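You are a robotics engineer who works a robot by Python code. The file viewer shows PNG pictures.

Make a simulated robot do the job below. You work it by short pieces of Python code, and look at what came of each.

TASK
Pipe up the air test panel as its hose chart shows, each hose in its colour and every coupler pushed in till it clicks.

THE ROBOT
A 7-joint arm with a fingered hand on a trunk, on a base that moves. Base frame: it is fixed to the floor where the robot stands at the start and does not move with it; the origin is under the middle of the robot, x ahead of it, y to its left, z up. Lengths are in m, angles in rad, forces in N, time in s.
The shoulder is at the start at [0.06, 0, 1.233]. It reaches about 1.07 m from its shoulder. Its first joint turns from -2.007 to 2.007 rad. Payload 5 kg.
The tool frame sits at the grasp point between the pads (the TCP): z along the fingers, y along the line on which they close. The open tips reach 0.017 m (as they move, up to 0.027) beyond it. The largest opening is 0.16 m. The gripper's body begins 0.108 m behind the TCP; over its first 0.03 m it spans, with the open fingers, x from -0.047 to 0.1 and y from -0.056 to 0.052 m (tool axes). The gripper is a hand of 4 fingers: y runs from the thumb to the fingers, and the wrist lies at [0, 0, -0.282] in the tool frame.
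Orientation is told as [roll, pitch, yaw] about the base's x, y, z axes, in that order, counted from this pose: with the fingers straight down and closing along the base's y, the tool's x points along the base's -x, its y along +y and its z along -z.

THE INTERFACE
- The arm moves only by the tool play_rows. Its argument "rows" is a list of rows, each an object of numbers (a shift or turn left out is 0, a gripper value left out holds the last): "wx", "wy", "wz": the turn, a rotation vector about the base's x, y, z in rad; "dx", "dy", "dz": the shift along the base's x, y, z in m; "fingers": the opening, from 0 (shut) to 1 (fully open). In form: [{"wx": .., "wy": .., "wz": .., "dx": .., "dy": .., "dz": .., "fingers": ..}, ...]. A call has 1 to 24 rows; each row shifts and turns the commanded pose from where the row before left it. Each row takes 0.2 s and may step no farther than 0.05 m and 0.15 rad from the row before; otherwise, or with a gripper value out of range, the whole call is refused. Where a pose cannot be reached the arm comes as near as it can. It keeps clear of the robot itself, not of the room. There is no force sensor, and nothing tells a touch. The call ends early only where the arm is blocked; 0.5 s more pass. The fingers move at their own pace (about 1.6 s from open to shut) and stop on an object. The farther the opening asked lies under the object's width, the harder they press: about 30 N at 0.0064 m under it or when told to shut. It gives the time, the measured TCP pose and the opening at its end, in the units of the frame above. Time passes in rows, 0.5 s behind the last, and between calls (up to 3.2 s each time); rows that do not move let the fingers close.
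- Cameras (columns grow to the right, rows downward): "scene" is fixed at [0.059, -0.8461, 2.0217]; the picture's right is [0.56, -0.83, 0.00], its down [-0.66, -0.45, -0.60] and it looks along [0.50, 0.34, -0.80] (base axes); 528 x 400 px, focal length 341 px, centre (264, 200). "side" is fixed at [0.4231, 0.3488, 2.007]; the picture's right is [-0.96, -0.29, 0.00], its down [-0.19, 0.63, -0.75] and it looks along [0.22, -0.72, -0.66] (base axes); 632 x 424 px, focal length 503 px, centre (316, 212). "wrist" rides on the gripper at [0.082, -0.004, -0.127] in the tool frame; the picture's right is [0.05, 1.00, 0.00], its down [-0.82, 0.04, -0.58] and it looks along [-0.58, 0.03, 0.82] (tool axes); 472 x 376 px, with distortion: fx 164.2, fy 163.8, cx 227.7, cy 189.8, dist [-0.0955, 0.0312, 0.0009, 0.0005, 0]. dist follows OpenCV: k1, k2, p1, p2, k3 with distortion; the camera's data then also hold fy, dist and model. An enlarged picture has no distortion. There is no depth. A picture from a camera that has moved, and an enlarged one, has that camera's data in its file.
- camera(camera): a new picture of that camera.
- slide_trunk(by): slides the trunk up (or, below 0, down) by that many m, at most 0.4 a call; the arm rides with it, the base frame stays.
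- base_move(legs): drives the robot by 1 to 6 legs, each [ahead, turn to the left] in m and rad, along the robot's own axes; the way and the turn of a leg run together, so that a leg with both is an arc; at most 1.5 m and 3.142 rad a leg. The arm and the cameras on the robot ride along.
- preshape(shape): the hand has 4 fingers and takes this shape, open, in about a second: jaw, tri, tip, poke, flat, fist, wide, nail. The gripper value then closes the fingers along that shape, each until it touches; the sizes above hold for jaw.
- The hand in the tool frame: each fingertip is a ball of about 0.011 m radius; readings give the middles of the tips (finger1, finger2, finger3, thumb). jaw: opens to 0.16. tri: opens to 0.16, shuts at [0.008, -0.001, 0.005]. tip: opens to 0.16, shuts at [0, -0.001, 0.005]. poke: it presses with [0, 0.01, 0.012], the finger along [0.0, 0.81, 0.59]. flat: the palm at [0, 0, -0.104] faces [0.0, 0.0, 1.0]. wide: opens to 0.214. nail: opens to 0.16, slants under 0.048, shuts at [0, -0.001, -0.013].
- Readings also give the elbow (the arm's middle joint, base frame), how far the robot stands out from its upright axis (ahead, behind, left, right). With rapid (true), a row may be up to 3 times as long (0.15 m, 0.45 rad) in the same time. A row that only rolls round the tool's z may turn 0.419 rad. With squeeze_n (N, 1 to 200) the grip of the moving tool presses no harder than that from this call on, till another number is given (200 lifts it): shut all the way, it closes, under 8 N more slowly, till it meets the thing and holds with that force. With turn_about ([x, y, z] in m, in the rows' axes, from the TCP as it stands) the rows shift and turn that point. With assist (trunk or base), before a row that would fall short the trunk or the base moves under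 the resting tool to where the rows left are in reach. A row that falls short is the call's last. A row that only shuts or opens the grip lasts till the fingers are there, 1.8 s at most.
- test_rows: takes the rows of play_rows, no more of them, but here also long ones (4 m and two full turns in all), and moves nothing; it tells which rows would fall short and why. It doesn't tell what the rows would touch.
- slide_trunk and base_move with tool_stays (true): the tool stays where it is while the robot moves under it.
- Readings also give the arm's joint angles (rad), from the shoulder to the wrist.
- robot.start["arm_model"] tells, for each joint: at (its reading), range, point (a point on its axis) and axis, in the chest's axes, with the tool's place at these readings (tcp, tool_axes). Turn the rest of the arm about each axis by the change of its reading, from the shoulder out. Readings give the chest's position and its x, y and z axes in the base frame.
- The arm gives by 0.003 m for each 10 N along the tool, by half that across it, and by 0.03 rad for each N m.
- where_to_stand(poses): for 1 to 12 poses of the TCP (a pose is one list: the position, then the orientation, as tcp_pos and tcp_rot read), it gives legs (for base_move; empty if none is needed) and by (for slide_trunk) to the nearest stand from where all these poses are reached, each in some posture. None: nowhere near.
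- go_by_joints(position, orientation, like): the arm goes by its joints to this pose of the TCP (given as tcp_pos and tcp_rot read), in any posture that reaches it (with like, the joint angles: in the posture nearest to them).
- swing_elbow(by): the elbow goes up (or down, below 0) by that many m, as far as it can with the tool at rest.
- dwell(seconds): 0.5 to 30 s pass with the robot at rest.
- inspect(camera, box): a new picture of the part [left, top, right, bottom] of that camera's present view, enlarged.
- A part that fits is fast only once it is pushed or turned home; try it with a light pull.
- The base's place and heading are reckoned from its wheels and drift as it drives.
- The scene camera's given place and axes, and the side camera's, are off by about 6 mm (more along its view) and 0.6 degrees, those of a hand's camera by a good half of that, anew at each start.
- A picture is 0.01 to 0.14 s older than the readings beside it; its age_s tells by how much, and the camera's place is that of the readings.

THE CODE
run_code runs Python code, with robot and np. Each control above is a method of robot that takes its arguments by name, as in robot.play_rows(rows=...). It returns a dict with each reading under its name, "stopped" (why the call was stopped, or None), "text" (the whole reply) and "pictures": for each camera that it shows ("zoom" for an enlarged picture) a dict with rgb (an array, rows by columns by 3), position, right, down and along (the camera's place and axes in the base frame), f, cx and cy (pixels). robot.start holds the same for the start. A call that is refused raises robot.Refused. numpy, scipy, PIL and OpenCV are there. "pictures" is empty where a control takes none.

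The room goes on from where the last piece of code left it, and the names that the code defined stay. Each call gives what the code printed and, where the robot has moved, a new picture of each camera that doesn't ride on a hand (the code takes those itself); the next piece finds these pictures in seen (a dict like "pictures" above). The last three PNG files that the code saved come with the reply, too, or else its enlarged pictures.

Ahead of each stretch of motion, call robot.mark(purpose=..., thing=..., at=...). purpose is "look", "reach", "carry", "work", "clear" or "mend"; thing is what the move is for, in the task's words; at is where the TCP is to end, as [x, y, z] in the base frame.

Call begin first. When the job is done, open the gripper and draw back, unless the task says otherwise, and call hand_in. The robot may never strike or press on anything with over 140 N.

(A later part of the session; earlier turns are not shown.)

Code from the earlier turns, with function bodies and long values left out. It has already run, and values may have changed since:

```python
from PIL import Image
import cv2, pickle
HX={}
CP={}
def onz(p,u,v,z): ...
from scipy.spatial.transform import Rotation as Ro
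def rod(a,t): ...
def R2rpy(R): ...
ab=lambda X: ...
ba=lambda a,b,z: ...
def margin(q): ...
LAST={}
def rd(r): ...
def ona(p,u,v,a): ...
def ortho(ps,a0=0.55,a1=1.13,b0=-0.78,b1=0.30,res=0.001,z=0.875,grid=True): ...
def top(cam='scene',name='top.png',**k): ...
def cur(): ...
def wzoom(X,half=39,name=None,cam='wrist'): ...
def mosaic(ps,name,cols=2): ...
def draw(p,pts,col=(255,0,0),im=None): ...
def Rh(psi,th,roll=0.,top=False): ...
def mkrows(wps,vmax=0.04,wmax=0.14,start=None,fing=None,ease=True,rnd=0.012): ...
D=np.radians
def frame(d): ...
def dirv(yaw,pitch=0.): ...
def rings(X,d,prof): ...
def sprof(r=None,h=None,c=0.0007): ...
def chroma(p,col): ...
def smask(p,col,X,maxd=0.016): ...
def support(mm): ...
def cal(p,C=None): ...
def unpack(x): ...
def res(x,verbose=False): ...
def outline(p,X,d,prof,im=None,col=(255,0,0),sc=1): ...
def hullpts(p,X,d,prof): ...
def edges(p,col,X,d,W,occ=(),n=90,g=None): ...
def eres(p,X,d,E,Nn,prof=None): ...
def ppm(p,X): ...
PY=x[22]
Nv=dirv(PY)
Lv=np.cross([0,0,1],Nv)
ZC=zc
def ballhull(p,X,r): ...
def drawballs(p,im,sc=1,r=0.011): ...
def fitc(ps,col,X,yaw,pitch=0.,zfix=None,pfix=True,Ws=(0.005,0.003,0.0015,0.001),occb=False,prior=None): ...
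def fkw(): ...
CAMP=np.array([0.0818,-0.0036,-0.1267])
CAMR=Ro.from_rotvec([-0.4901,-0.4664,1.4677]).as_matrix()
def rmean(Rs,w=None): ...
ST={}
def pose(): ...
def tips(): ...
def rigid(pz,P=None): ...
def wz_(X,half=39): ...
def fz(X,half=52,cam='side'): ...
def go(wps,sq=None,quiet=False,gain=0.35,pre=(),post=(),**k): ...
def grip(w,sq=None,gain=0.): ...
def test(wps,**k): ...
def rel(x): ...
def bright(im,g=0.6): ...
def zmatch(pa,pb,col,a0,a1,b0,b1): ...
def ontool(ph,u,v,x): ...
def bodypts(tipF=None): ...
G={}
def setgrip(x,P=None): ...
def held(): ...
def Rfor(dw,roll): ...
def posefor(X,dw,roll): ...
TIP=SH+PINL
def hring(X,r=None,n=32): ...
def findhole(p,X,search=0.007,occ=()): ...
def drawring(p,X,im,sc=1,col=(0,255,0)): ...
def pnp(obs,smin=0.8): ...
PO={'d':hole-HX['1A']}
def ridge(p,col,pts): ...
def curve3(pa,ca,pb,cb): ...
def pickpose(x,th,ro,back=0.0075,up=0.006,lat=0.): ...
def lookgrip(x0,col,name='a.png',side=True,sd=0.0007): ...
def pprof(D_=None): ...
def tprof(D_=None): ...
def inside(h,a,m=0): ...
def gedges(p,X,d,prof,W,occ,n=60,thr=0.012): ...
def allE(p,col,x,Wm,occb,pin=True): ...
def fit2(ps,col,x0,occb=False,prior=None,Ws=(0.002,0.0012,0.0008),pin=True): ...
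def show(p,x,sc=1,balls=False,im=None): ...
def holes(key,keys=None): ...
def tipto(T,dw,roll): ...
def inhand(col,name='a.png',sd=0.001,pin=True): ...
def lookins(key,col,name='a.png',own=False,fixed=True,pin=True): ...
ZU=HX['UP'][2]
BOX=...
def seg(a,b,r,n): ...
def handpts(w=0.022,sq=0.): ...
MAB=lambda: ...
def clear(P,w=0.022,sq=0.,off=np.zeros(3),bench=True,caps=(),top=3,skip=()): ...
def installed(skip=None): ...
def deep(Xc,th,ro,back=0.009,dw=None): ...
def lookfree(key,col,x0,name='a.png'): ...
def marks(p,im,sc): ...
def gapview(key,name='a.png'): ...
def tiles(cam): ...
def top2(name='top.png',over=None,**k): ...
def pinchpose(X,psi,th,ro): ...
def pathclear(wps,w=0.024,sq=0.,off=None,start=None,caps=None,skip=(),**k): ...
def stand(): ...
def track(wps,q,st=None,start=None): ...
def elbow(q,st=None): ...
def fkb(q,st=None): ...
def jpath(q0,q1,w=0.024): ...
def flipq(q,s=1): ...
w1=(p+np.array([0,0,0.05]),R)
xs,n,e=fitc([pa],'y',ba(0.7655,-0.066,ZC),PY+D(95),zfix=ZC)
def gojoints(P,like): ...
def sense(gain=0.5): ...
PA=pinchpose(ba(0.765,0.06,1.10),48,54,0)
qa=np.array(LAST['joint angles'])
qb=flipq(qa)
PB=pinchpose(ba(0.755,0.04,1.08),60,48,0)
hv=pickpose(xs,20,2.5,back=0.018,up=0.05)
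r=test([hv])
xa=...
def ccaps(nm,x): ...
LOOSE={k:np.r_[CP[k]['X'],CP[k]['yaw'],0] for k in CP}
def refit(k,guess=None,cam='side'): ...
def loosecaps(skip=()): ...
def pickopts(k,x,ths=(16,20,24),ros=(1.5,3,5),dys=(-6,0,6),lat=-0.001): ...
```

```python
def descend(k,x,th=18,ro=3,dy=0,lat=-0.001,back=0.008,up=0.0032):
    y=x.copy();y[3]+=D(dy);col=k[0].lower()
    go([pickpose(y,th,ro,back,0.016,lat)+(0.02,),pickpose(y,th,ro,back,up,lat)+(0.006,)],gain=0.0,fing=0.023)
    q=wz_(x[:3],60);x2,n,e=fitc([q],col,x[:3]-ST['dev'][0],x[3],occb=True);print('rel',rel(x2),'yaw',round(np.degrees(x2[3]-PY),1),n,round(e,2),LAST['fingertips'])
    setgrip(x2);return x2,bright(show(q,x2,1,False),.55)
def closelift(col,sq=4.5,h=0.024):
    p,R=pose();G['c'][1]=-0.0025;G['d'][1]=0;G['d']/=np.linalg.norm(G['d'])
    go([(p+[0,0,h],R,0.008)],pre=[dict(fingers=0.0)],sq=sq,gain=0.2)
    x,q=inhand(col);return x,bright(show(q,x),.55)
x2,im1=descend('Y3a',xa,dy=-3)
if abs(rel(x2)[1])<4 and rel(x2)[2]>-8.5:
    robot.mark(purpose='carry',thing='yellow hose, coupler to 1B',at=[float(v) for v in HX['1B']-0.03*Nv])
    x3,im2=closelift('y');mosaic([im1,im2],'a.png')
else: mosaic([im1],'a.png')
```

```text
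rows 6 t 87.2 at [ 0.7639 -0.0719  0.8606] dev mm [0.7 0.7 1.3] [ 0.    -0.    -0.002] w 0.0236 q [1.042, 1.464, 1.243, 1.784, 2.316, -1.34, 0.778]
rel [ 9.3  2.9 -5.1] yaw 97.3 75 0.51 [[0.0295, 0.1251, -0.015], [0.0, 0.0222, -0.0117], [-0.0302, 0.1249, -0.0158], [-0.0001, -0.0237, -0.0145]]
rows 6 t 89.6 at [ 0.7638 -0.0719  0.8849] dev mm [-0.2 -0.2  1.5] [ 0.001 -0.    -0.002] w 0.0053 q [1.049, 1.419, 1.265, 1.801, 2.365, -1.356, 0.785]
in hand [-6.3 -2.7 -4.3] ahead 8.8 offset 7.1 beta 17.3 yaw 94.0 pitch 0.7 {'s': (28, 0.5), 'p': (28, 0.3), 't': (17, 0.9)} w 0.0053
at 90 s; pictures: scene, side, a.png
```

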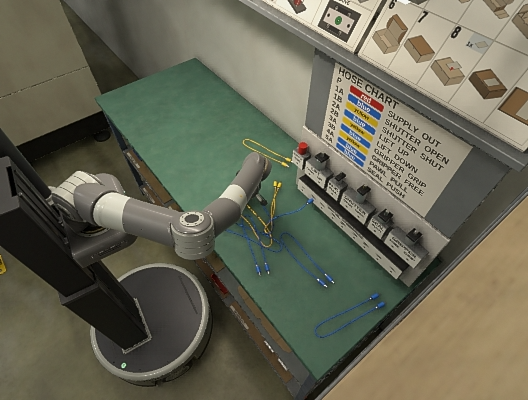

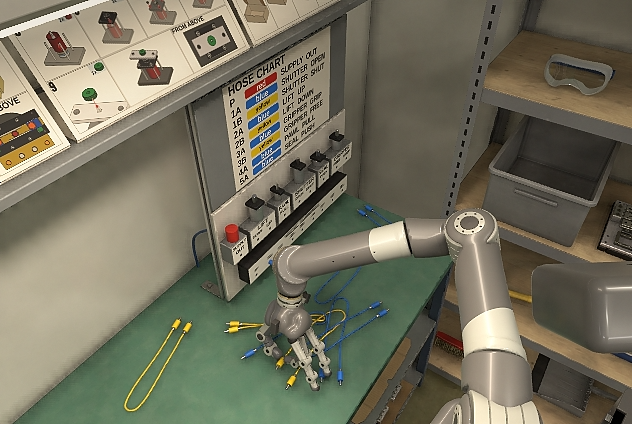

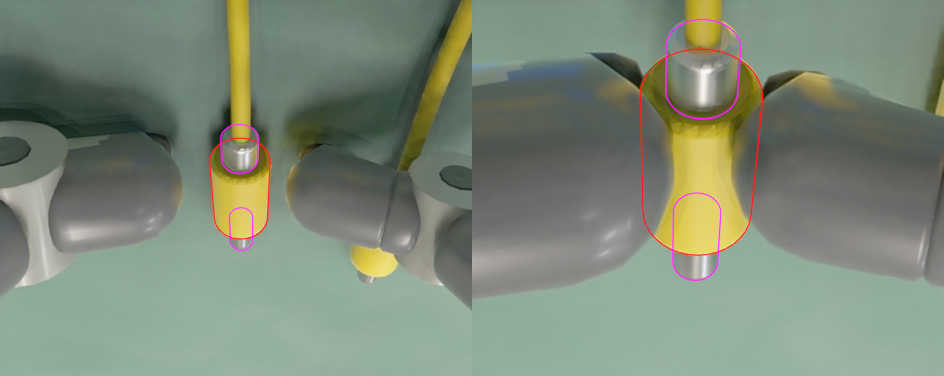

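```python
for nm in('supply','lift','pawl','shutter','seal','gripper'):
    b=list(BOX[nm]);b[4]=ZU-0.0165;BOX[nm]=tuple(b)
def stage1R(roll,al):
    """coupler direction for a hand rolled by roll whose coupler is nosed up by al in the hand's plane"""
    up=rod(Nv,roll)@np.array([0,0,1.]);return np.cos(al)*Nv+np.sin(al)*up
def bestroll(key,rolls=None,als=(0,3,6),verbose=True):
    upper=HX[key][2]>1.0;rolls=rolls if rolls is not None else (range(-56,-17,3) if upper else range(18,46,3));out=[]
    for al in als:
        best=None
        for ro in rolls:
            P=tipto(HX[key]+0.004*Nv,stage1R(D(ro),D(al)),D(ro));c=min(clear(P,w,s,caps=installed(key),top=1)[0] for w,s in((0.006,0.65),(0.021,0)))
            if best is None or c[0]>best[1][0]: best=(ro,c)
        out.append((al,)+best)
    if verbose: print([(a,r,float(c[0]),c[1],c[2]) for a,r,c in out])
    return out
def bestdeep(key,rolls=None,ths=(40,47,54),verbose=True):
    upper=HX[key][2]>1.0;rolls=rolls if rolls is not None else (range(-56,-17,3) if upper else range(18,46,3));out=[]
    for th in ths:
        best=None
        for ro in rolls:
            P=deep(HX[key]-0.012*Nv,th,ro,back=0.007);P2=deep(HX[key]-0.016*Nv,th,ro);c=min(clear(P,0.008,1.15,caps=installed(key),top=1)[0],clear(P2,0.021,0,caps=installed(key),top=1)[0])
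            if best is None or c[0]>best[1][0]: best=(ro,c)
        out.append((th,)+best)
    if verbose: print([(a,r,float(c[0]),c[1],c[2]) for a,r,c in out])
    return out
bestroll('1B');bestdeep('1B');print('upper');bestroll('GRIP');bestdeep('GRIP')
```

```text
[(0, 33, 2.9, 'front', 'lift'), (3, 33, 3.9, 'front', 'lift'), (6, 33, 5.3, 'front', 'lift')]
[(40, 36, 2.2, 'front', 'lift'), (47, 33, 2.1, 'front', 'terminal'), (54, 33, 5.3, 'front', 'lift')]
upper
[(0, -35, -1.3, 'front', 'seal'), (3, -35, 0.9, 'front', 'seal'), (6, -35, 2.8, 'front', 'terminal')]
[(40, -38, 0.1, 'front', 'terminal'), (47, -38, 2.9, 'front', 'terminal'), (54, -38, 4.1, 'front', 'gripper')]
at 90 s; pictures: none, as the robot has not moved
```

```python
def carry(key,col,via,ro,al=4,stand_off=0.012,own=True,vmax=0.032):
    hole=HX[key]+PO['d'];dw=stage1R(D(ro),D(al))
    wps=list(via)+[tipto(hole-(stand_off+0.022)*Nv,dw,D(ro)),tipto(hole-stand_off*Nv,dw,D(ro))+(0.012,)]
    pathclear(wps,w=0.006,sq=0.6,skip=('rear','thumb','finger'));r=test(wps,vmax=vmax)
    if 'every row' not in r['text']: return None
    go(wps,vmax=vmax,post=[{}]);print('elbow',np.round(ab(np.array(LAST['elbow'])),2))
    return lookins(key,col,own=own)
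def via(a,b,z,yaw,ro,pit=0): return posefor(ba(a,b,z),dirv(PY+D(yaw),D(pit)),D(ro))
PO['d']=ba(-0.0003,-0.0028,-0.0015)
res_=carry('1B','y',[via(0.78,-0.09,0.95,85,8),via(0.83,-0.20,0.995,40,22),via(0.865,-0.31,0.985,5,33)],33)
if res_: x5,hole,tip=res_
```

```text
clear 56 [(13.2, 55, 'front', 'terminal'), (20.2, 55, 'front', 'lift'), (25.1, 55, 'finger', '1A'), (40.2, 0, 'front', 'bench')]
18 rows: every row is in reach
rows 19 t 94.4 at [ 0.9255 -0.3256  0.9421] dev mm [-0.5  1.   2.2] [-0.003  0.001  0.001] w 0.0034 q [1.045, 1.686, 1.593, 0.918, 2.567, -1.555, 1.778]
elbow [ 0.45 -0.33  1.19]
holes [('P', 0.99), ('2A', 0.95), ('2B', 0.15), ('3A', 0.96), ('1B', 0.66)] err 0.17 off [-0.2 -2.4 -3.8]
in hand [-8.3 -2.7 -0.4] ahead 10.8 offset 11.4 beta 11.4 yaw -5.0 pitch 8.6 {'s': (23, 0.4), 'p': (33, 0.3), 't': (20, 0.3)} w 0.0034
tip from hole [-9.3  0.4  2.8] centre [-33.    2.5  -0.8]
at 94 s; pictures: scene, side, a.png
```

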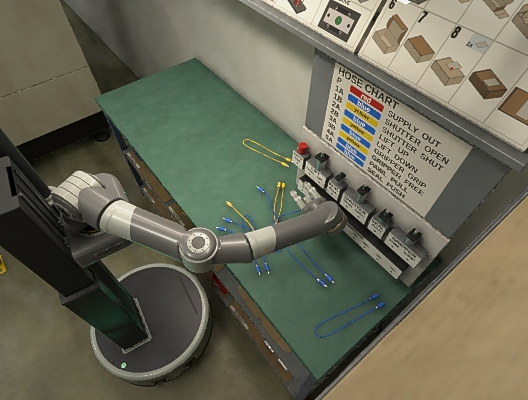

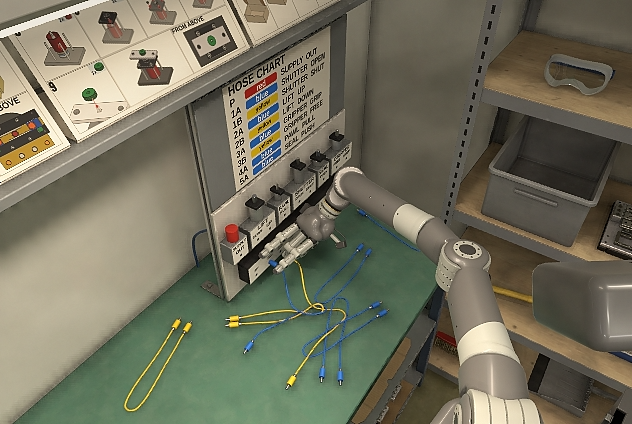

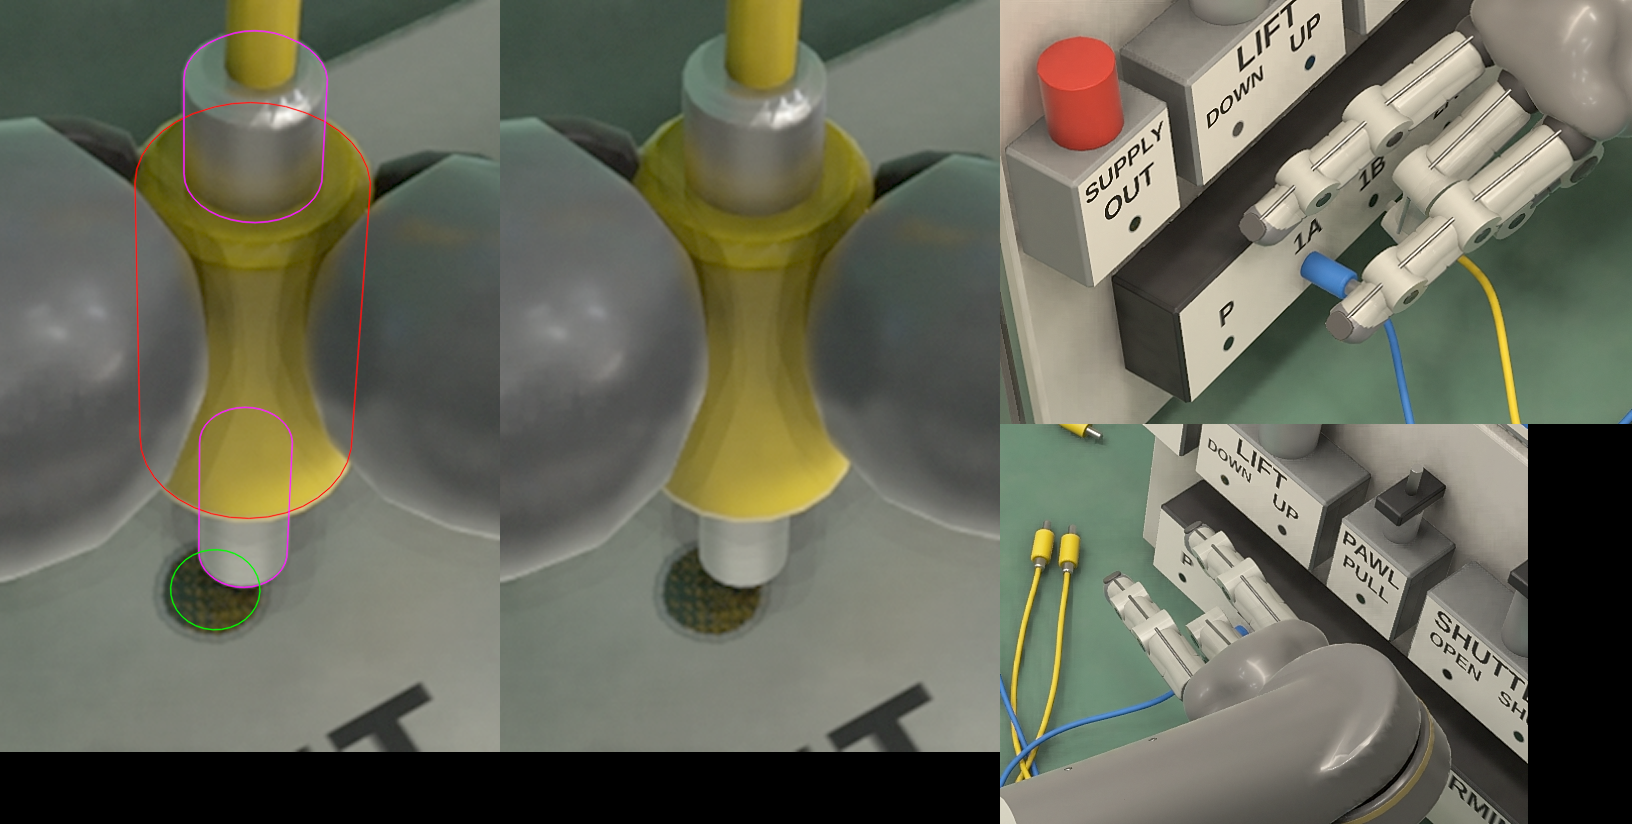

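```python
def aim(key,col,hole,ro,al,depth,pin=True,fixed=False):
    """turn to the wanted lean while still clear of the face, then run along the socket's axis"""
    x=held();tip=x[:3]+TIP*dirv(x[3],x[4]);a=(tip-hole)@Nv
    if al is None: R=pose()[1];mk=lambda T:(T-TIP*R@G['d']-R@G['c'],R)
    else: dw=stage1R(D(ro),D(al));mk=lambda T:tipto(T,dw,D(ro))
    a1=min(max(a+0.004,-0.005),-0.003) if a<-0.003 else a
    wps=[mk(hole+a1*Nv)+(0.005,),mk(hole+depth*Nv)+(0.003,)]
    print(clear(wps[1],0.006,0.65,hole-HX[key],caps=installed(key),top=2),clear(wps[1],0.021,0,hole-HX[key],caps=installed(key),top=1))
    go(wps,gain=0,ease=False,wmax=0.08);return lookins(key,col,fixed=fixed,pin=pin)
o=bestroll('1B',als=(3,6,9))
robot.mark(purpose='work',thing='yellow coupler into 1B',at=[float(v) for v in hole-0.03*Nv])
x6,hole,tip=aim('1B','y',hole,30,7,-0.0005)
```

```text
[(3, 30, 2.3, 'front', 'lift'), (6, 33, 3.3, 'front', 'lift'), (9, 33, 4.7, 'front', 'lift')]
Traceback (most recent call last):
  File "code80", line 12, in <module>
    x6,hole,tip=aim('1B','y',hole,30,7,-0.0005)
                ~~~^^^^^^^^^^^^^^^^^^^^^^^^^^^^
  File "code80", line 8, in aim
    print(clear(wps[1],0.006,0.65,hole-HX[key],caps=installed(key),top=2),clear(wps[1],0.021,0,hole-HX[key],caps=installed(key),top=1))
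          ~~~~~^^^^^^^^^^^^^^^^^^^^^^^^^^^^^^^^^^^^^^^^^^^^^^^^^^^^^^^^^^
  File "code59", line 24, in clear
    p,R=P;out=[]
    ^^^
ValueError: too many values to unpack (expected 2)
at 94 s; pictures: none, as the robot has not moved
```

```python
def aim(key,col,hole,ro,al,depth,pin=True,fixed=False):
    x=held();tip=x[:3]+TIP*dirv(x[3],x[4]);a=(tip-hole)@Nv
    if al is None: R=pose()[1];mk=lambda T:(T-TIP*R@G['d']-R@G['c'],R)
    else: dw=stage1R(D(ro),D(al));mk=lambda T:tipto(T,dw,D(ro))
    a1=min(max(a+0.004,-0.005),-0.003) if a<-0.003 else a
    wps=[mk(hole+a1*Nv)+(0.005,),mk(hole+depth*Nv)+(0.003,)]
    print(clear(wps[1][:2],0.006,0.65,hole-HX[key],caps=installed(key),top=2),clear(wps[1][:2],0.021,0,hole-HX[key],caps=installed(key),top=1))
    go(wps,gain=0,ease=False,wmax=0.08);return lookins(key,col,fixed=fixed,pin=pin)
x6,hole,tip=aim('1B','y',hole,31,7,-0.0005)
```

```text
[(np.float64(5.0), 'front', 'terminal'), (np.float64(11.4), 'front', 'lift')] [(np.float64(8.1), 'front', 'lift')]
rows 3 t 95.5 at [ 0.934  -0.3268  0.9405] dev mm [ 0.5 -0.2 -0.1] [ 0.     0.002 -0.003] w 0.0034 q [0.967, 1.662, 1.576, 0.812, 2.585, -1.62, 1.787]
holes [('P', 1.0), ('2A', 0.92), ('2B', 0.02), ('3A', 0.96)] err 0.13 off [-0.2 -2.4 -2.2]
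in hand [-8.4 -2.7 -0.4] ahead 10.7 offset 11.5 beta 11.0 yaw -3.8 pitch 6.3 {'s': (22, 0.2), 'p': (34, 0.1), 't': (21, 0.2)} w 0.0034
tip from hole [-0.4 -0.  -1.5] centre [-24.2   1.5  -4.1]
at 95 s; pictures: scene, side, a.png
```

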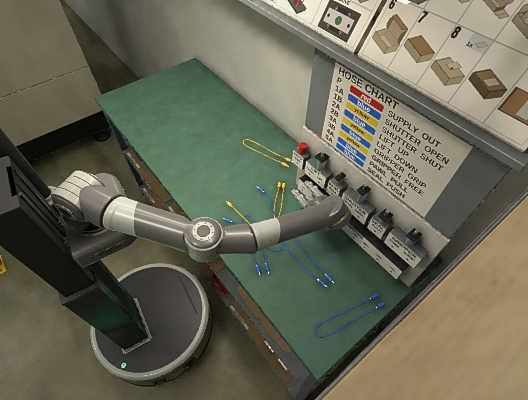

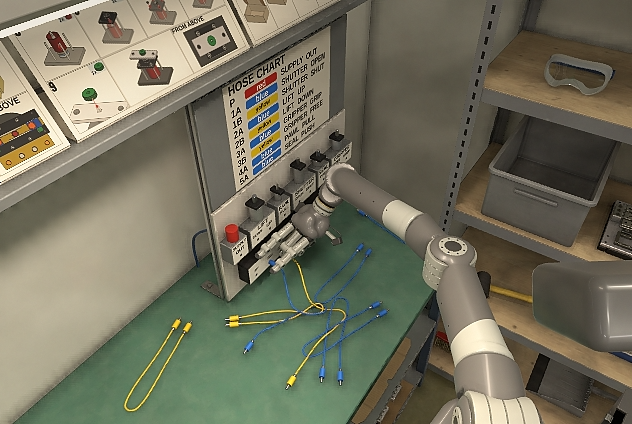

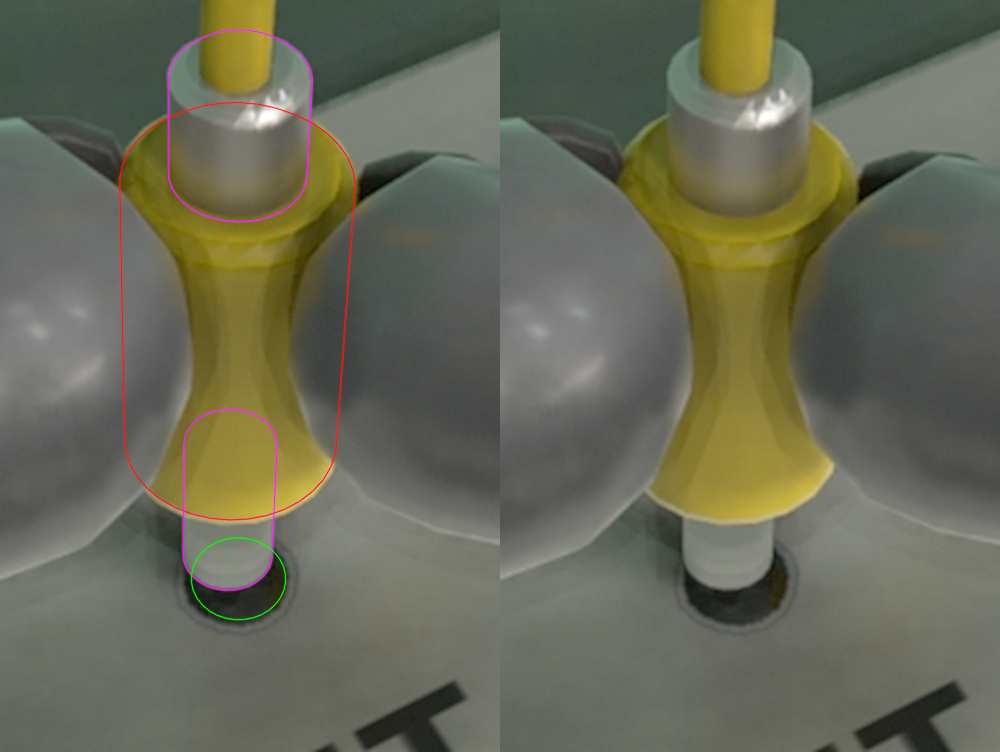

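```python
def enter(key,col,dlat,depth):
    p,R=pose();go([(p+dlat,R,0.002),(p+dlat+depth*Nv,R,0.0022)],gain=0,ease=False);return lookins(key,col,fixed=False,pin=False)
x6,hole,tip=enter('1B','y',np.array([0,0,0.0013]),0.004)
```

```text
rows 3 t 96.4 at [ 0.938  -0.3268  0.9418] dev mm [-0.4 -0.9 -0.5] [-0.001  0.001 -0.   ] w 0.0034 q [0.951, 1.662, 1.578, 0.784, 2.59, -1.627, 1.78]
holes [('P', 1.0), ('2A', 0.94), ('2B', 0.02), ('3A', 0.96)] err 0.27 off [-0.  -1.9 -1.4]
in hand [-7.7 -2.4 -0.1] ahead 9.7 offset 12.2 beta 9.2 yaw -3.4 pitch 8.6 {'s': (24, 0.4), 't': (20, 0.4)} w 0.0034
tip from hole [ 2.7  0.1 -0.3] centre [-21.    1.5  -3.9]
at 97 s; pictures: scene, side, a.png
```

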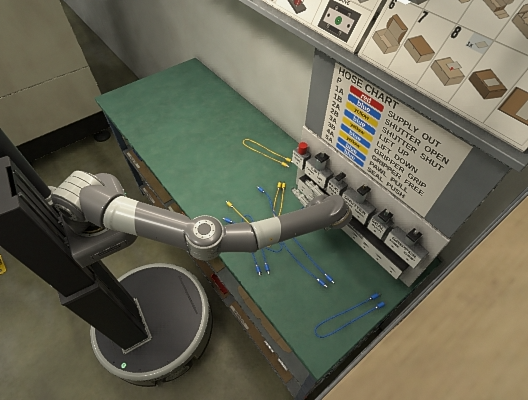

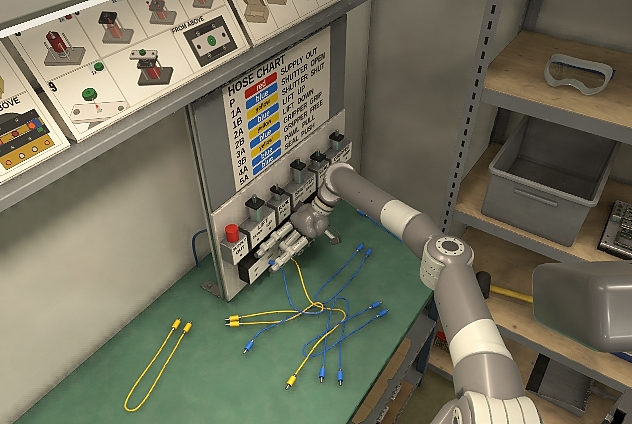

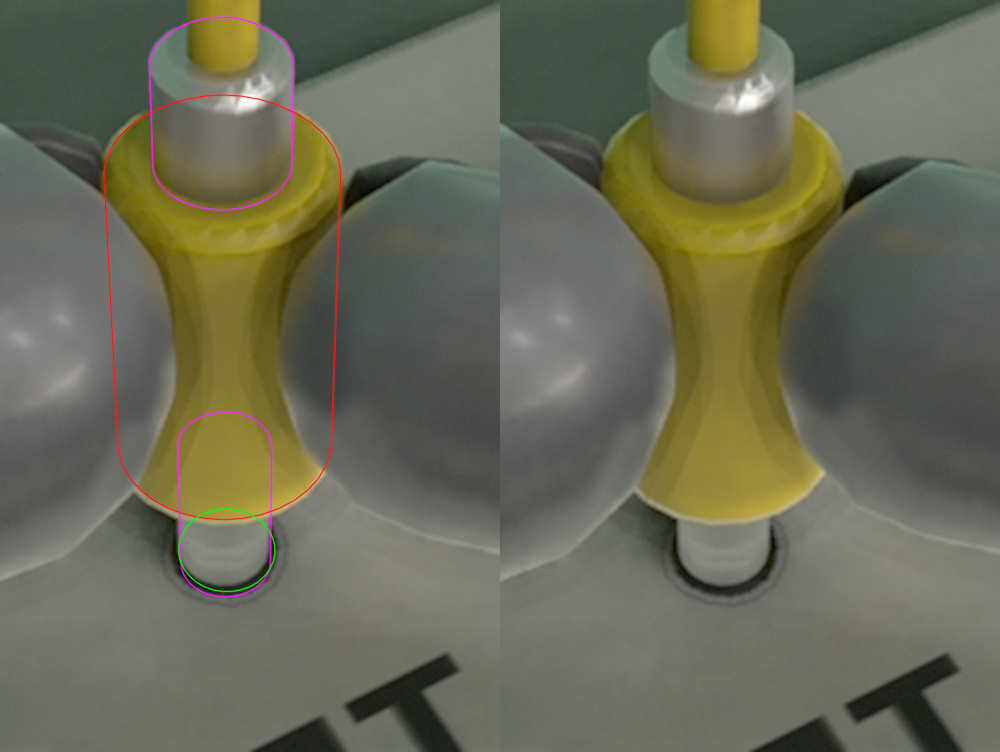

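```python
PINCH2=np.array([0,-0.0012,-0.0137])
def deep(Xc,th,ro,back=0.009,dw=None):
    R=Rh(PY,D(th),D(ro));dw=Nv if dw is None else dw;return Xc-back*dw-R@PINCH2,R
def release(key,col,hole,level=0.002,push=0.0015):
    p,R=pose();up=np.cross(Nv,R[:,1]);up/=np.linalg.norm(up)
    go([(p+push*Nv+level*up,R,0.0015)],gain=0,ease=False,quiet=True)
    x0=held();grip(0.021,sq=30)
    tip=hole+0.002*Nv;d0=dirv(PY+D(-2),D(9.5));x0=np.r_[tip-TIP*d0-ST['dev'][0],PY+D(-2),D(9.5)]
    q=wz_(x0[:3]+0.003*Nv,39);x,n,e=fitc([q],col,x0[:3],x0[3],x0[4],occb=True,pfix=False)
    print('free: tip',np.round(1000*ab(x[:3]+TIP*dirv(x[3],x[4])-hole),1),'yaw',round(np.degrees(x[3]-PY),1),'pitch',round(np.degrees(x[4]),1),n,round(e,2))
    return x,n,bright(show(q,x),.6)
def regrasp(key,col,hole,x,th=52,ro=33):
    dC=dirv(x[3],x[4]);Xc=hole+0.002*Nv-TIP*dC;P1=deep(Xc,th,ro,back=0.0085,dw=dC)
    p,R=pose();pc=p+R@PINCH2;Rm=rmean([R,P1[1]]);P0=(0.5*(pc+P1[0]+P1[1]@PINCH2)-0.003*Nv-Rm@PINCH2,Rm)
    pathclear([P0,P1],w=0.024,off=hole-HX[key],caps=installed(key))
    go([P0+(0.005,),P1+(0.004,)],fing=0.025,gain=0,wmax=0.13,post=[{}])
    q=wz_(Xc+0.003*Nv,39);x0=np.r_[Xc,x[3:]];y,n,e=fitc([q],col,Xc,x[3],x[4],occb=True,pfix=False,prior=lambda y:np.r_[((y[:3]-Xc)@q['along'])/0.0007,(y[3:]-x0[3:])/0.01])
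    p,R=pose();d=dirv(y[3],y[4]);v=y[:3]-(p+R@PINCH2);yv=R[:,1]-d*(R[:,1]@d);yv/=np.linalg.norm(yv);e3=np.array([v@d,v@yv,v@np.cross(d,yv)])
    print('yaw',round(np.degrees(y[3]-PY),1),'pitch',round(np.degrees(y[4]),1),'from pinch: ahead,y,up',np.round(1000*e3,1),'moved',np.round(1000*ab(y[:3]-Xc),1),n,round(e,2))
    return y,bright(show(q,y,1,True),.6)
xf,n,im1=release('1B','y',hole)
if n>45 and np.linalg.norm(xf[:3]+TIP*dirv(xf[3],xf[4])-hole)<0.009:
    robot.mark(purpose='work',thing='yellow coupler in 1B, grip deeper and press home',at=[float(v) for v in hole-0.008*Nv])
    xf,im2=regrasp('1B','y',hole,xf);mosaic([im1,im2],'a.png')
else: mosaic([im1],'a.png')
```

```text
t 98.9 w 0.0213 [[0.0299, 0.1242, -0.0147], [0.0006, 0.0215, -0.0115], [-0.0297, 0.1241, -0.0141], [0.0004, -0.023, -0.0141]] dev [ 0.3 -1.3 -0.2]
free: tip [ 1.8  0.3 -0.4] yaw -2.6 pitch 6.8 76 0.42
clear 15 [(5.4, 0, 'front', 'lift'), (9.9, 14, 'finger', '1A'), (16.9, 0, 'front', 'pawl'), (18.3, 0, 'thumb', 'terminal')]
rows 7 t 100.6 at [ 0.9467 -0.3246  0.9363] dev mm [ 0.8 -0.3  0.6] [ 0.003 -0.001 -0.001] w 0.024 q [1.365, 1.922, 1.611, 1.415, 2.101, -0.813, 1.662]
yaw -2.2 pitch 9.5 from pinch: ahead,y,up [ 8.3 -0.4 -1.7] moved [ 0.1  0.6 -1.2] 55 0.73
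at 101 s; pictures: scene, side, a.png
```

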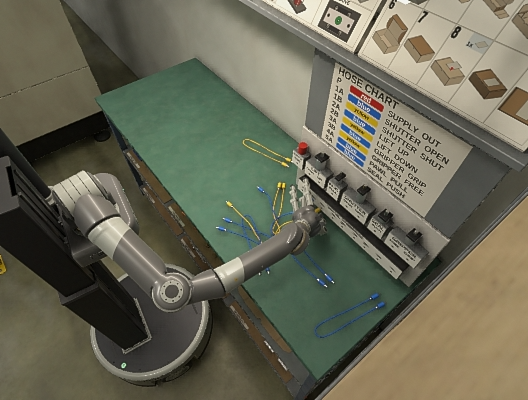

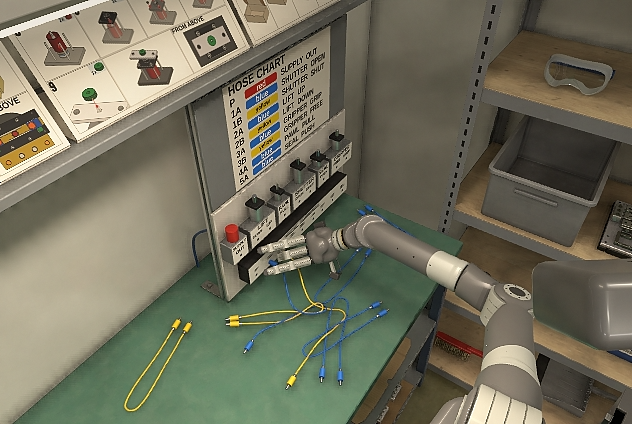

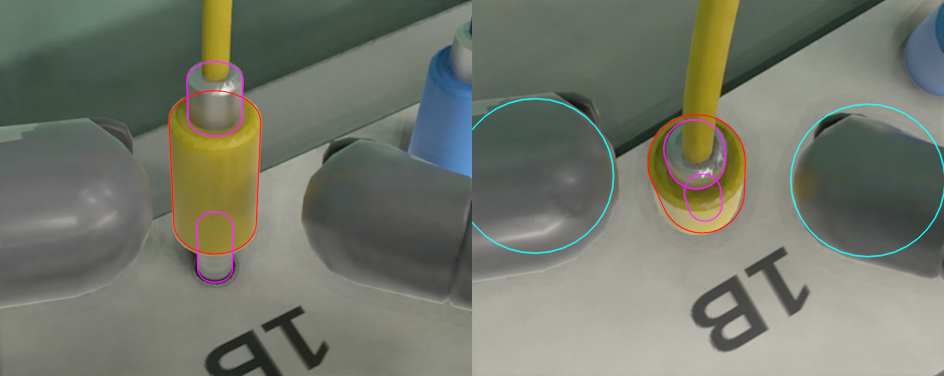

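```python
import inspect, types
names=[n for n,v in globals().items() if isinstance(v,types.FunctionType)]
gapview('1B')
```

```text
at 101 s; pictures: a.png
```

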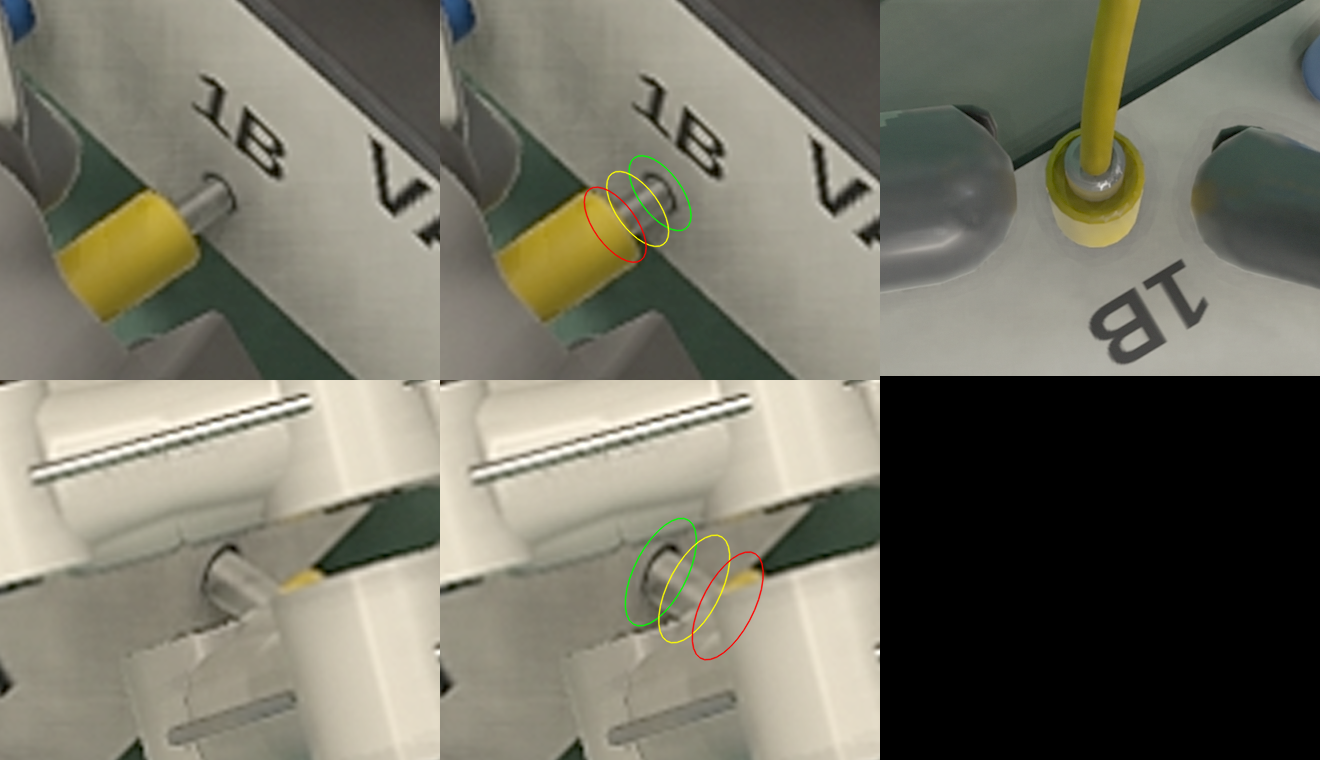

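```python
def closeon(x,deeper=0.0006,sq=7):
    p,R=pose();d=dirv(x[3],x[4]);yv=R[:,1]-d*(R[:,1]@d);yv/=np.linalg.norm(yv);u=np.cross(d,yv);v=x[:3]-(p+R@PINCH2)
    go([(p+(v@yv)*yv+(v@u-deeper)*u,R,0.003)],gain=0,ease=False,post=[dict(fingers=0.0)],sq=sq)
    return v@d
def pushin(key,hole,x,ahead,dist=0.0155,sq=18):
    p,R=pose();d=dirv(x[3],x[4]);pc=x[:3]-ahead*d;lat=(hole-pc)-Nv*((hole-pc)@Nv);print('straighten',np.round(1000*ab(lat),1))
    go([(p+lat+0.0015*Nv,R,0.0025),(p+lat+dist*Nv,R,0.003)],gain=0,ease=False,sq=sq,post=[{}]);gapview(key)
robot.mark(purpose='work',thing='yellow hose coupler into socket 1B',at=[float(v) for v in pose()[0]+0.0155*Nv])
ah=closeon(xf);pushin('1B',hole,xf,ah)
```

```text
rows 2 t 102.2 at [ 0.9471 -0.3238  0.9342] dev mm [-0.  -0.2  0.7] [ 0.002 -0.001 -0.002] w 0.0105 q [1.363, 1.923, 1.607, 1.417, 2.098, -0.808, 1.662]
straighten [ 0.  -2.   5.4]
rows 9 t 104.2 at [ 0.9626 -0.3258  0.9397] dev mm [-5.8 -1.1 -1.3] [ 0.002 -0.001 -0.001] w 0.0105 q [1.332, 1.915, 1.621, 1.375, 2.119, -0.819, 1.649]
at 104 s; pictures: scene, side, a.png
```

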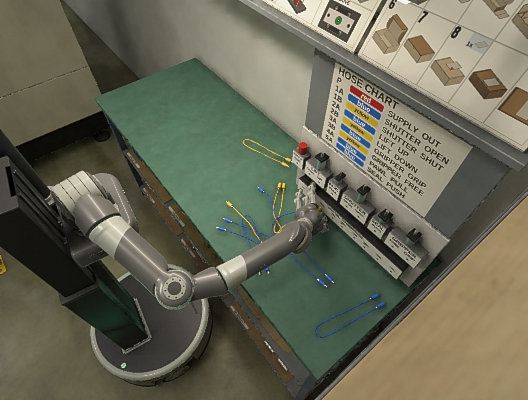

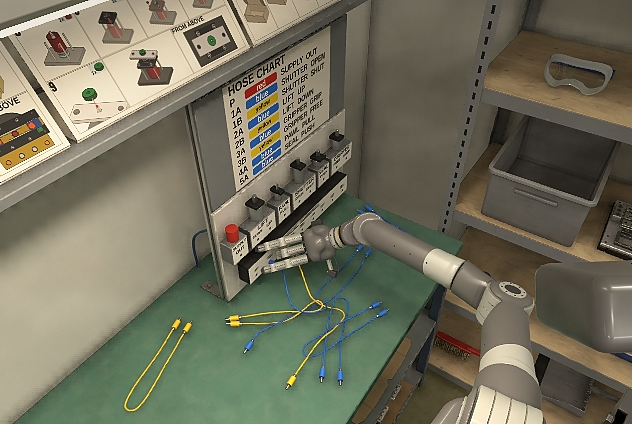

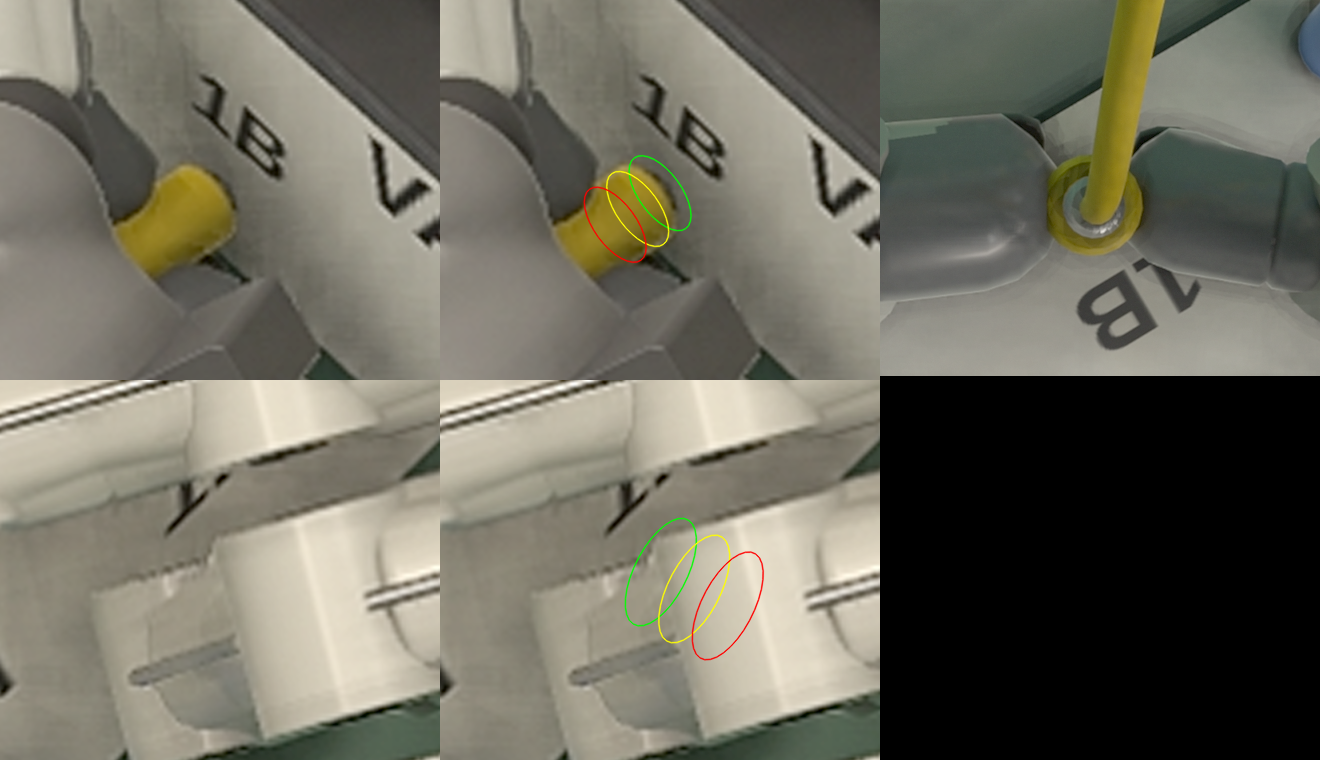

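```python
print(LAST['fingertips']); print([np.round(ab(t),4) for t in tips()])
print(clear(ST['meas'],0.0105,1.15,hole-HX['1B'],caps=installed(),top=6))
print(BOX)
p,R=ST['meas'];print('pinch from hole',np.round(1000*ab(p+R@PINCH2-hole),1), 'cmd',np.round(1000*ab(pose()[0]+pose()[1]@PINCH2-hole),1))
a=fz(HX['1B']+0.06*Lv+[0,0,0.04],52);b=fz(HX['1B']+0.02*Lv+[0,0,0.02],44,'scene')
w=robot.camera(camera='wrist')['pictures']['wrist']
o=np.zeros((424+752,1160,3),np.uint8);o[:424,:632]=bright(a['rgb'],.75);o[:400,632:]=bright(b['rgb'],.75);o[424:,:944]=bright(cv2.resize(w['rgb'],None,fx=2,fy=2),.7);Image.fromarray(o).save('a.png')
```

```text
[[0.0294, 0.095, 0.0042], [-0.0002, 0.0143, -0.0124], [-0.0296, 0.0949, 0.0046], [0.0003, -0.0168, -0.016]]
[array([ 0.9478, -0.2321,  0.9698]), array([ 0.953, -0.318,  0.954]), array([ 0.9845, -0.2574,  1.0086]), array([ 0.9498, -0.3451,  0.9386])]
[(np.float64(2.5), 'front', 'terminal'), (np.float64(8.8), 'thumb', 'terminal'), (np.float64(9.1), 'finger', 'terminal'), (np.float64(10.4), 'finger', '1A'), (np.float64(13.3), 'rear', 'terminal'), (np.float64(20.0), 'front', 'lift')]
{'terminal': (np.float64(0.9661964262728926), np.float64(1.0121964262728926), np.float64(-0.695366514058499), np.float64(-0.19336651405849908), np.float64(0.9334954543482363), np.float64(0.9954954543482363)), 'plate': (np.float64(1.0111964262728925), np.float64(1.0411964262728926), np.float64(-0.7313665140584991), np.float64(-0.1393665140584991), 0.86, 1.5), 'wall': (1.205, 1.4, -2, 2, 0, 2), 'ledge': (0.96, 1.3, -2, 2, 1.5, 2), 'rack': (-0.5, 0.67, -1.3, -0.79, 0, 2), 'foot': (1.03, 1.12, -0.175, -0.125, 0.86, 0.875), 'supply': (np.float64(0.9661964262728926), np.float64(1.0121964262728926), np.float64(-0.2033665140584991), np.float64(-0.1453665140584991), np.float64(1.0509301099690358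), np.float64(1.1174301099690358)), 'lift': (np.float64(0.9661964262728926), np.float64(1.0121964262728926), np.float64(-0.3203665140584991), np.float64(-0.21736651405849908), np.float64(1.0509301099690358), np.float64(1.1174301099690358)), 'pawl': (np.float64(0.9661964262728926), np.float64(1.0121964262728926), np.float64(-0.3883665140584991), np.float64(-0.3333665140584991), np.float64(1.0509301099690358), np.float64(1.1174301099690358)), 'shutter': (np.float64(0.9661964262728926), np.float64(1.0121964262728926), np.float64(-0.5153665140584991), np.float64(-0.4003665140584991), np.float64(1.0509301099690358), np.float64(1.1174301099690358)), 'seal': (np.float64(0.9661964262728926), np.float64(1.0121964262728926), np.float64(-0.586366514058499), np.float64(-0.5273665140584991), np.float64(1.0509301099690358), np.float64(1.1174301099690358)), 'gripper': (np.float64(0.9661964262728926), np.float64(1.0121964262728926), np.float64(-0.717366514058499), np.float64(-0.5993665140584991), np.float64(1.0509301099690358), np.float64(1.1174301099690358)), 'knob': (np.float64(0.9681964262728926), np.float64(1.0061964262728926), np.float64(-0.19336651405849908), np.float64(-0.1553665140584991), np.float64(1.1174301099690358), np.float64(1.1544301099690357)), 'cl': (np.float64(0.9681964262728926), np.float64(1.0061964262728926), np.float64(-0.2877665140584991), np.float64(-0.24976651405849912), np.float64(1.1174301099690358), np.float64(1.1924301099690358)), 'cp': (np.float64(0.9681964262728926), np.float64(1.0061964262728926), np.float64(-0.3800665140584991), np.float64(-0.3420665140584991), np.float64(1.1174301099690358), np.float64(1.1724301099690357)), 'cs': (np.float64(0.9681964262728926), np.float64(1.0061964262728926), np.float64(-0.4769665140584991), np.float64(-0.43896651405849907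), np.float64(1.1174301099690358), np.float64(1.1974301099690359)), 'cse': (np.float64(0.9681964262728926), np.float64(1.0061964262728926), np.float64(-0.5763665140584991), np.float64(-0.5383665140584991), np.float64(1.1174301099690358), np.float64(1.1774301099690359)), 'cg': (np.float64(0.9681964262728926), np.float64(1.0061964262728926), np.float64(-0.6783665140584991), np.float64(-0.6403665140584991), np.float64(1.1174301099690358), np.float64(1.1924301099690358))}
pinch from hole [-20.2  -0.8  -1.8] cmd [-14.4   0.3  -0.5]
at 104 s; pictures: a.png
```

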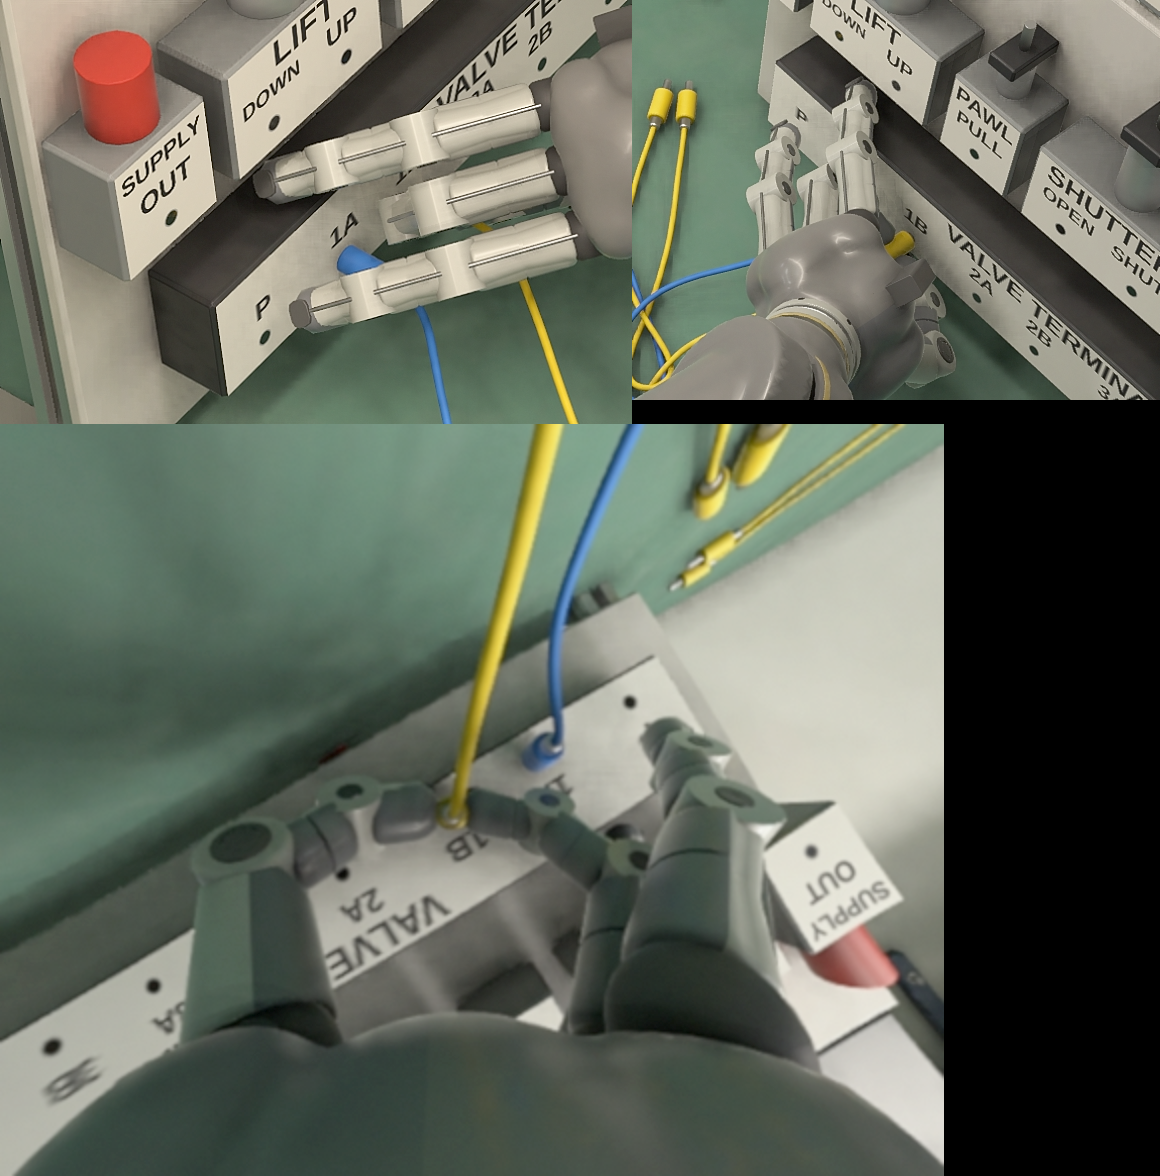

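```python
r=robot.inspect(camera='wrist',box=[128,132,206,194]);z=r['pictures']['zoom']
r2=robot.inspect(camera='wrist',box=[40,60,340,299]);z2=r2['pictures']['zoom']
Image.fromarray(np.hstack([cv2.resize(bright(z['rgb'],.55),None,fx=2,fy=2,interpolation=cv2.INTER_CUBIC),cv2.resize(bright(z2['rgb'],.55),None,fx=2,fy=2,interpolation=cv2.INTER_CUBIC)])).save('a.png')
rgb=z['rgb'].astype(float);m=(rgb[...,0]>1.5*rgb[...,1])&(rgb[...,0]>25);ys,xs=np.nonzero(m);print(len(xs),xs.min(),xs.max(),ys.min(),ys.max())
zz=cal(dict(z,cam='wrist'))
for zc in (0.8635,0.866,0.8707):
    print(zc,ab(onz(zz,xs.mean(),ys.mean(),zc)))
print(ab(np.array(z['position'])))
```

```text
854 197 287 178 239
0.8635 [ 1.0547 -0.3855  0.8635]
0.866 [ 1.0473 -0.3841  0.866 ]
0.8707 [ 1.0335 -0.3814  0.8707]
[ 0.8061 -0.3381  0.9482]
at 104 s; pictures: a.png
```

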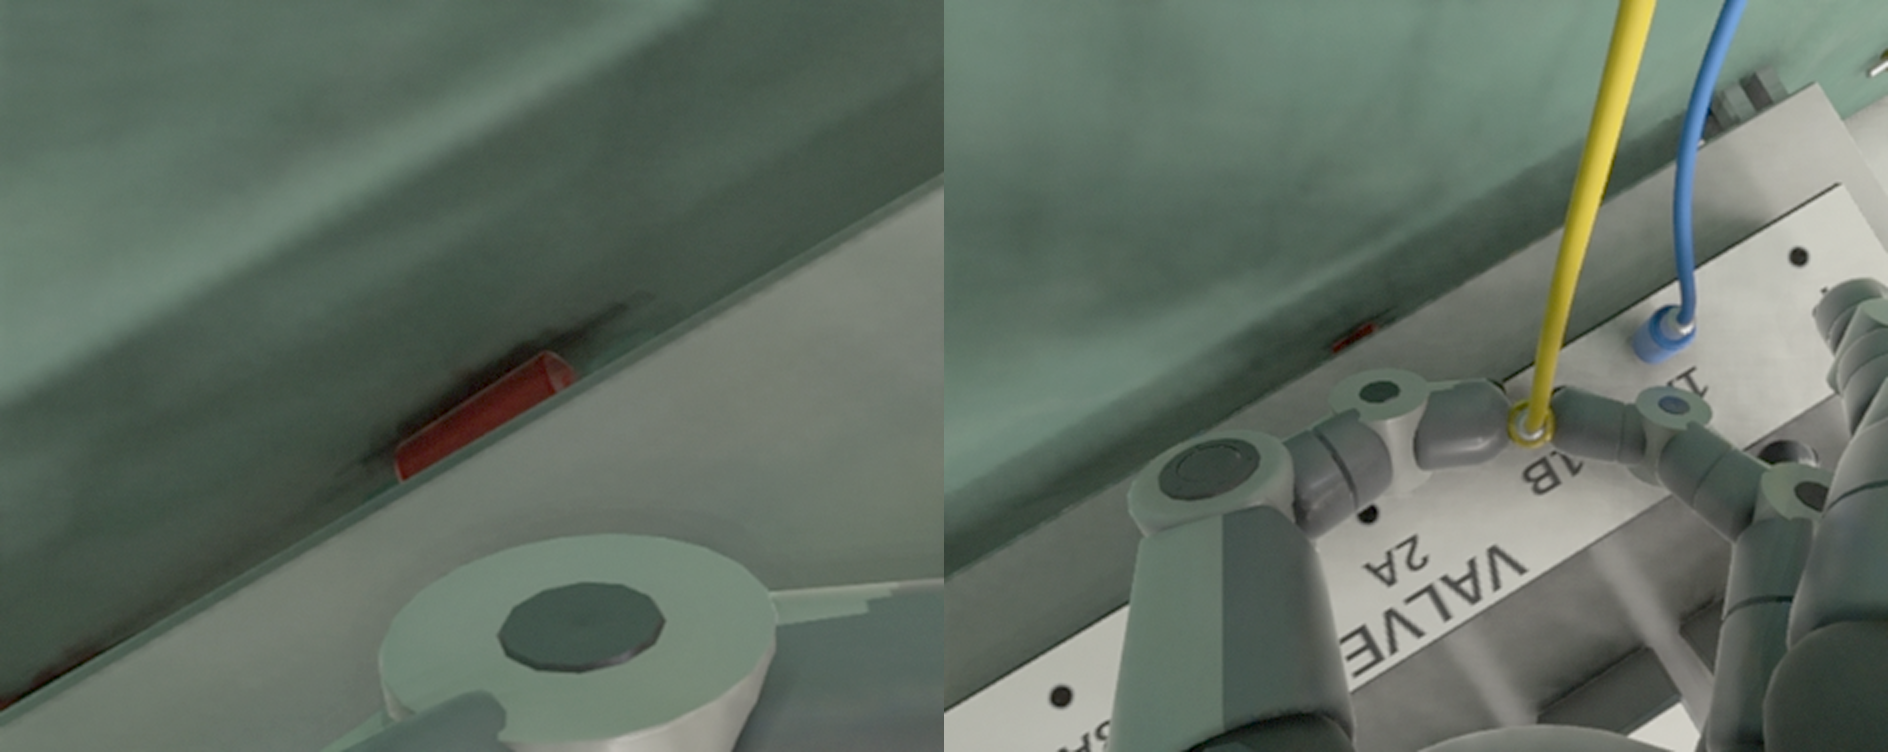

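```python
sense(0);print('dev now',np.round(1000*ab(ST['dev'][0]),1))
p,R=pose();go([(p+0.0035*Nv,R,0.0018)],gain=0,ease=False,sq=24,pre=[{}],post=[{}]);gapview('1B')
```

```text
dev now [-5.8 -1.1 -1.3]
rows 4 t 105.1 at [ 0.9661 -0.3258  0.9397] dev mm [-4.7 -0.5 -0.9] [ 0.002 -0.001  0.001] w 0.0099 q [1.321, 1.915, 1.623, 1.363, 2.122, -0.819, 1.644]
at 105 s; pictures: scene, side, a.png
```

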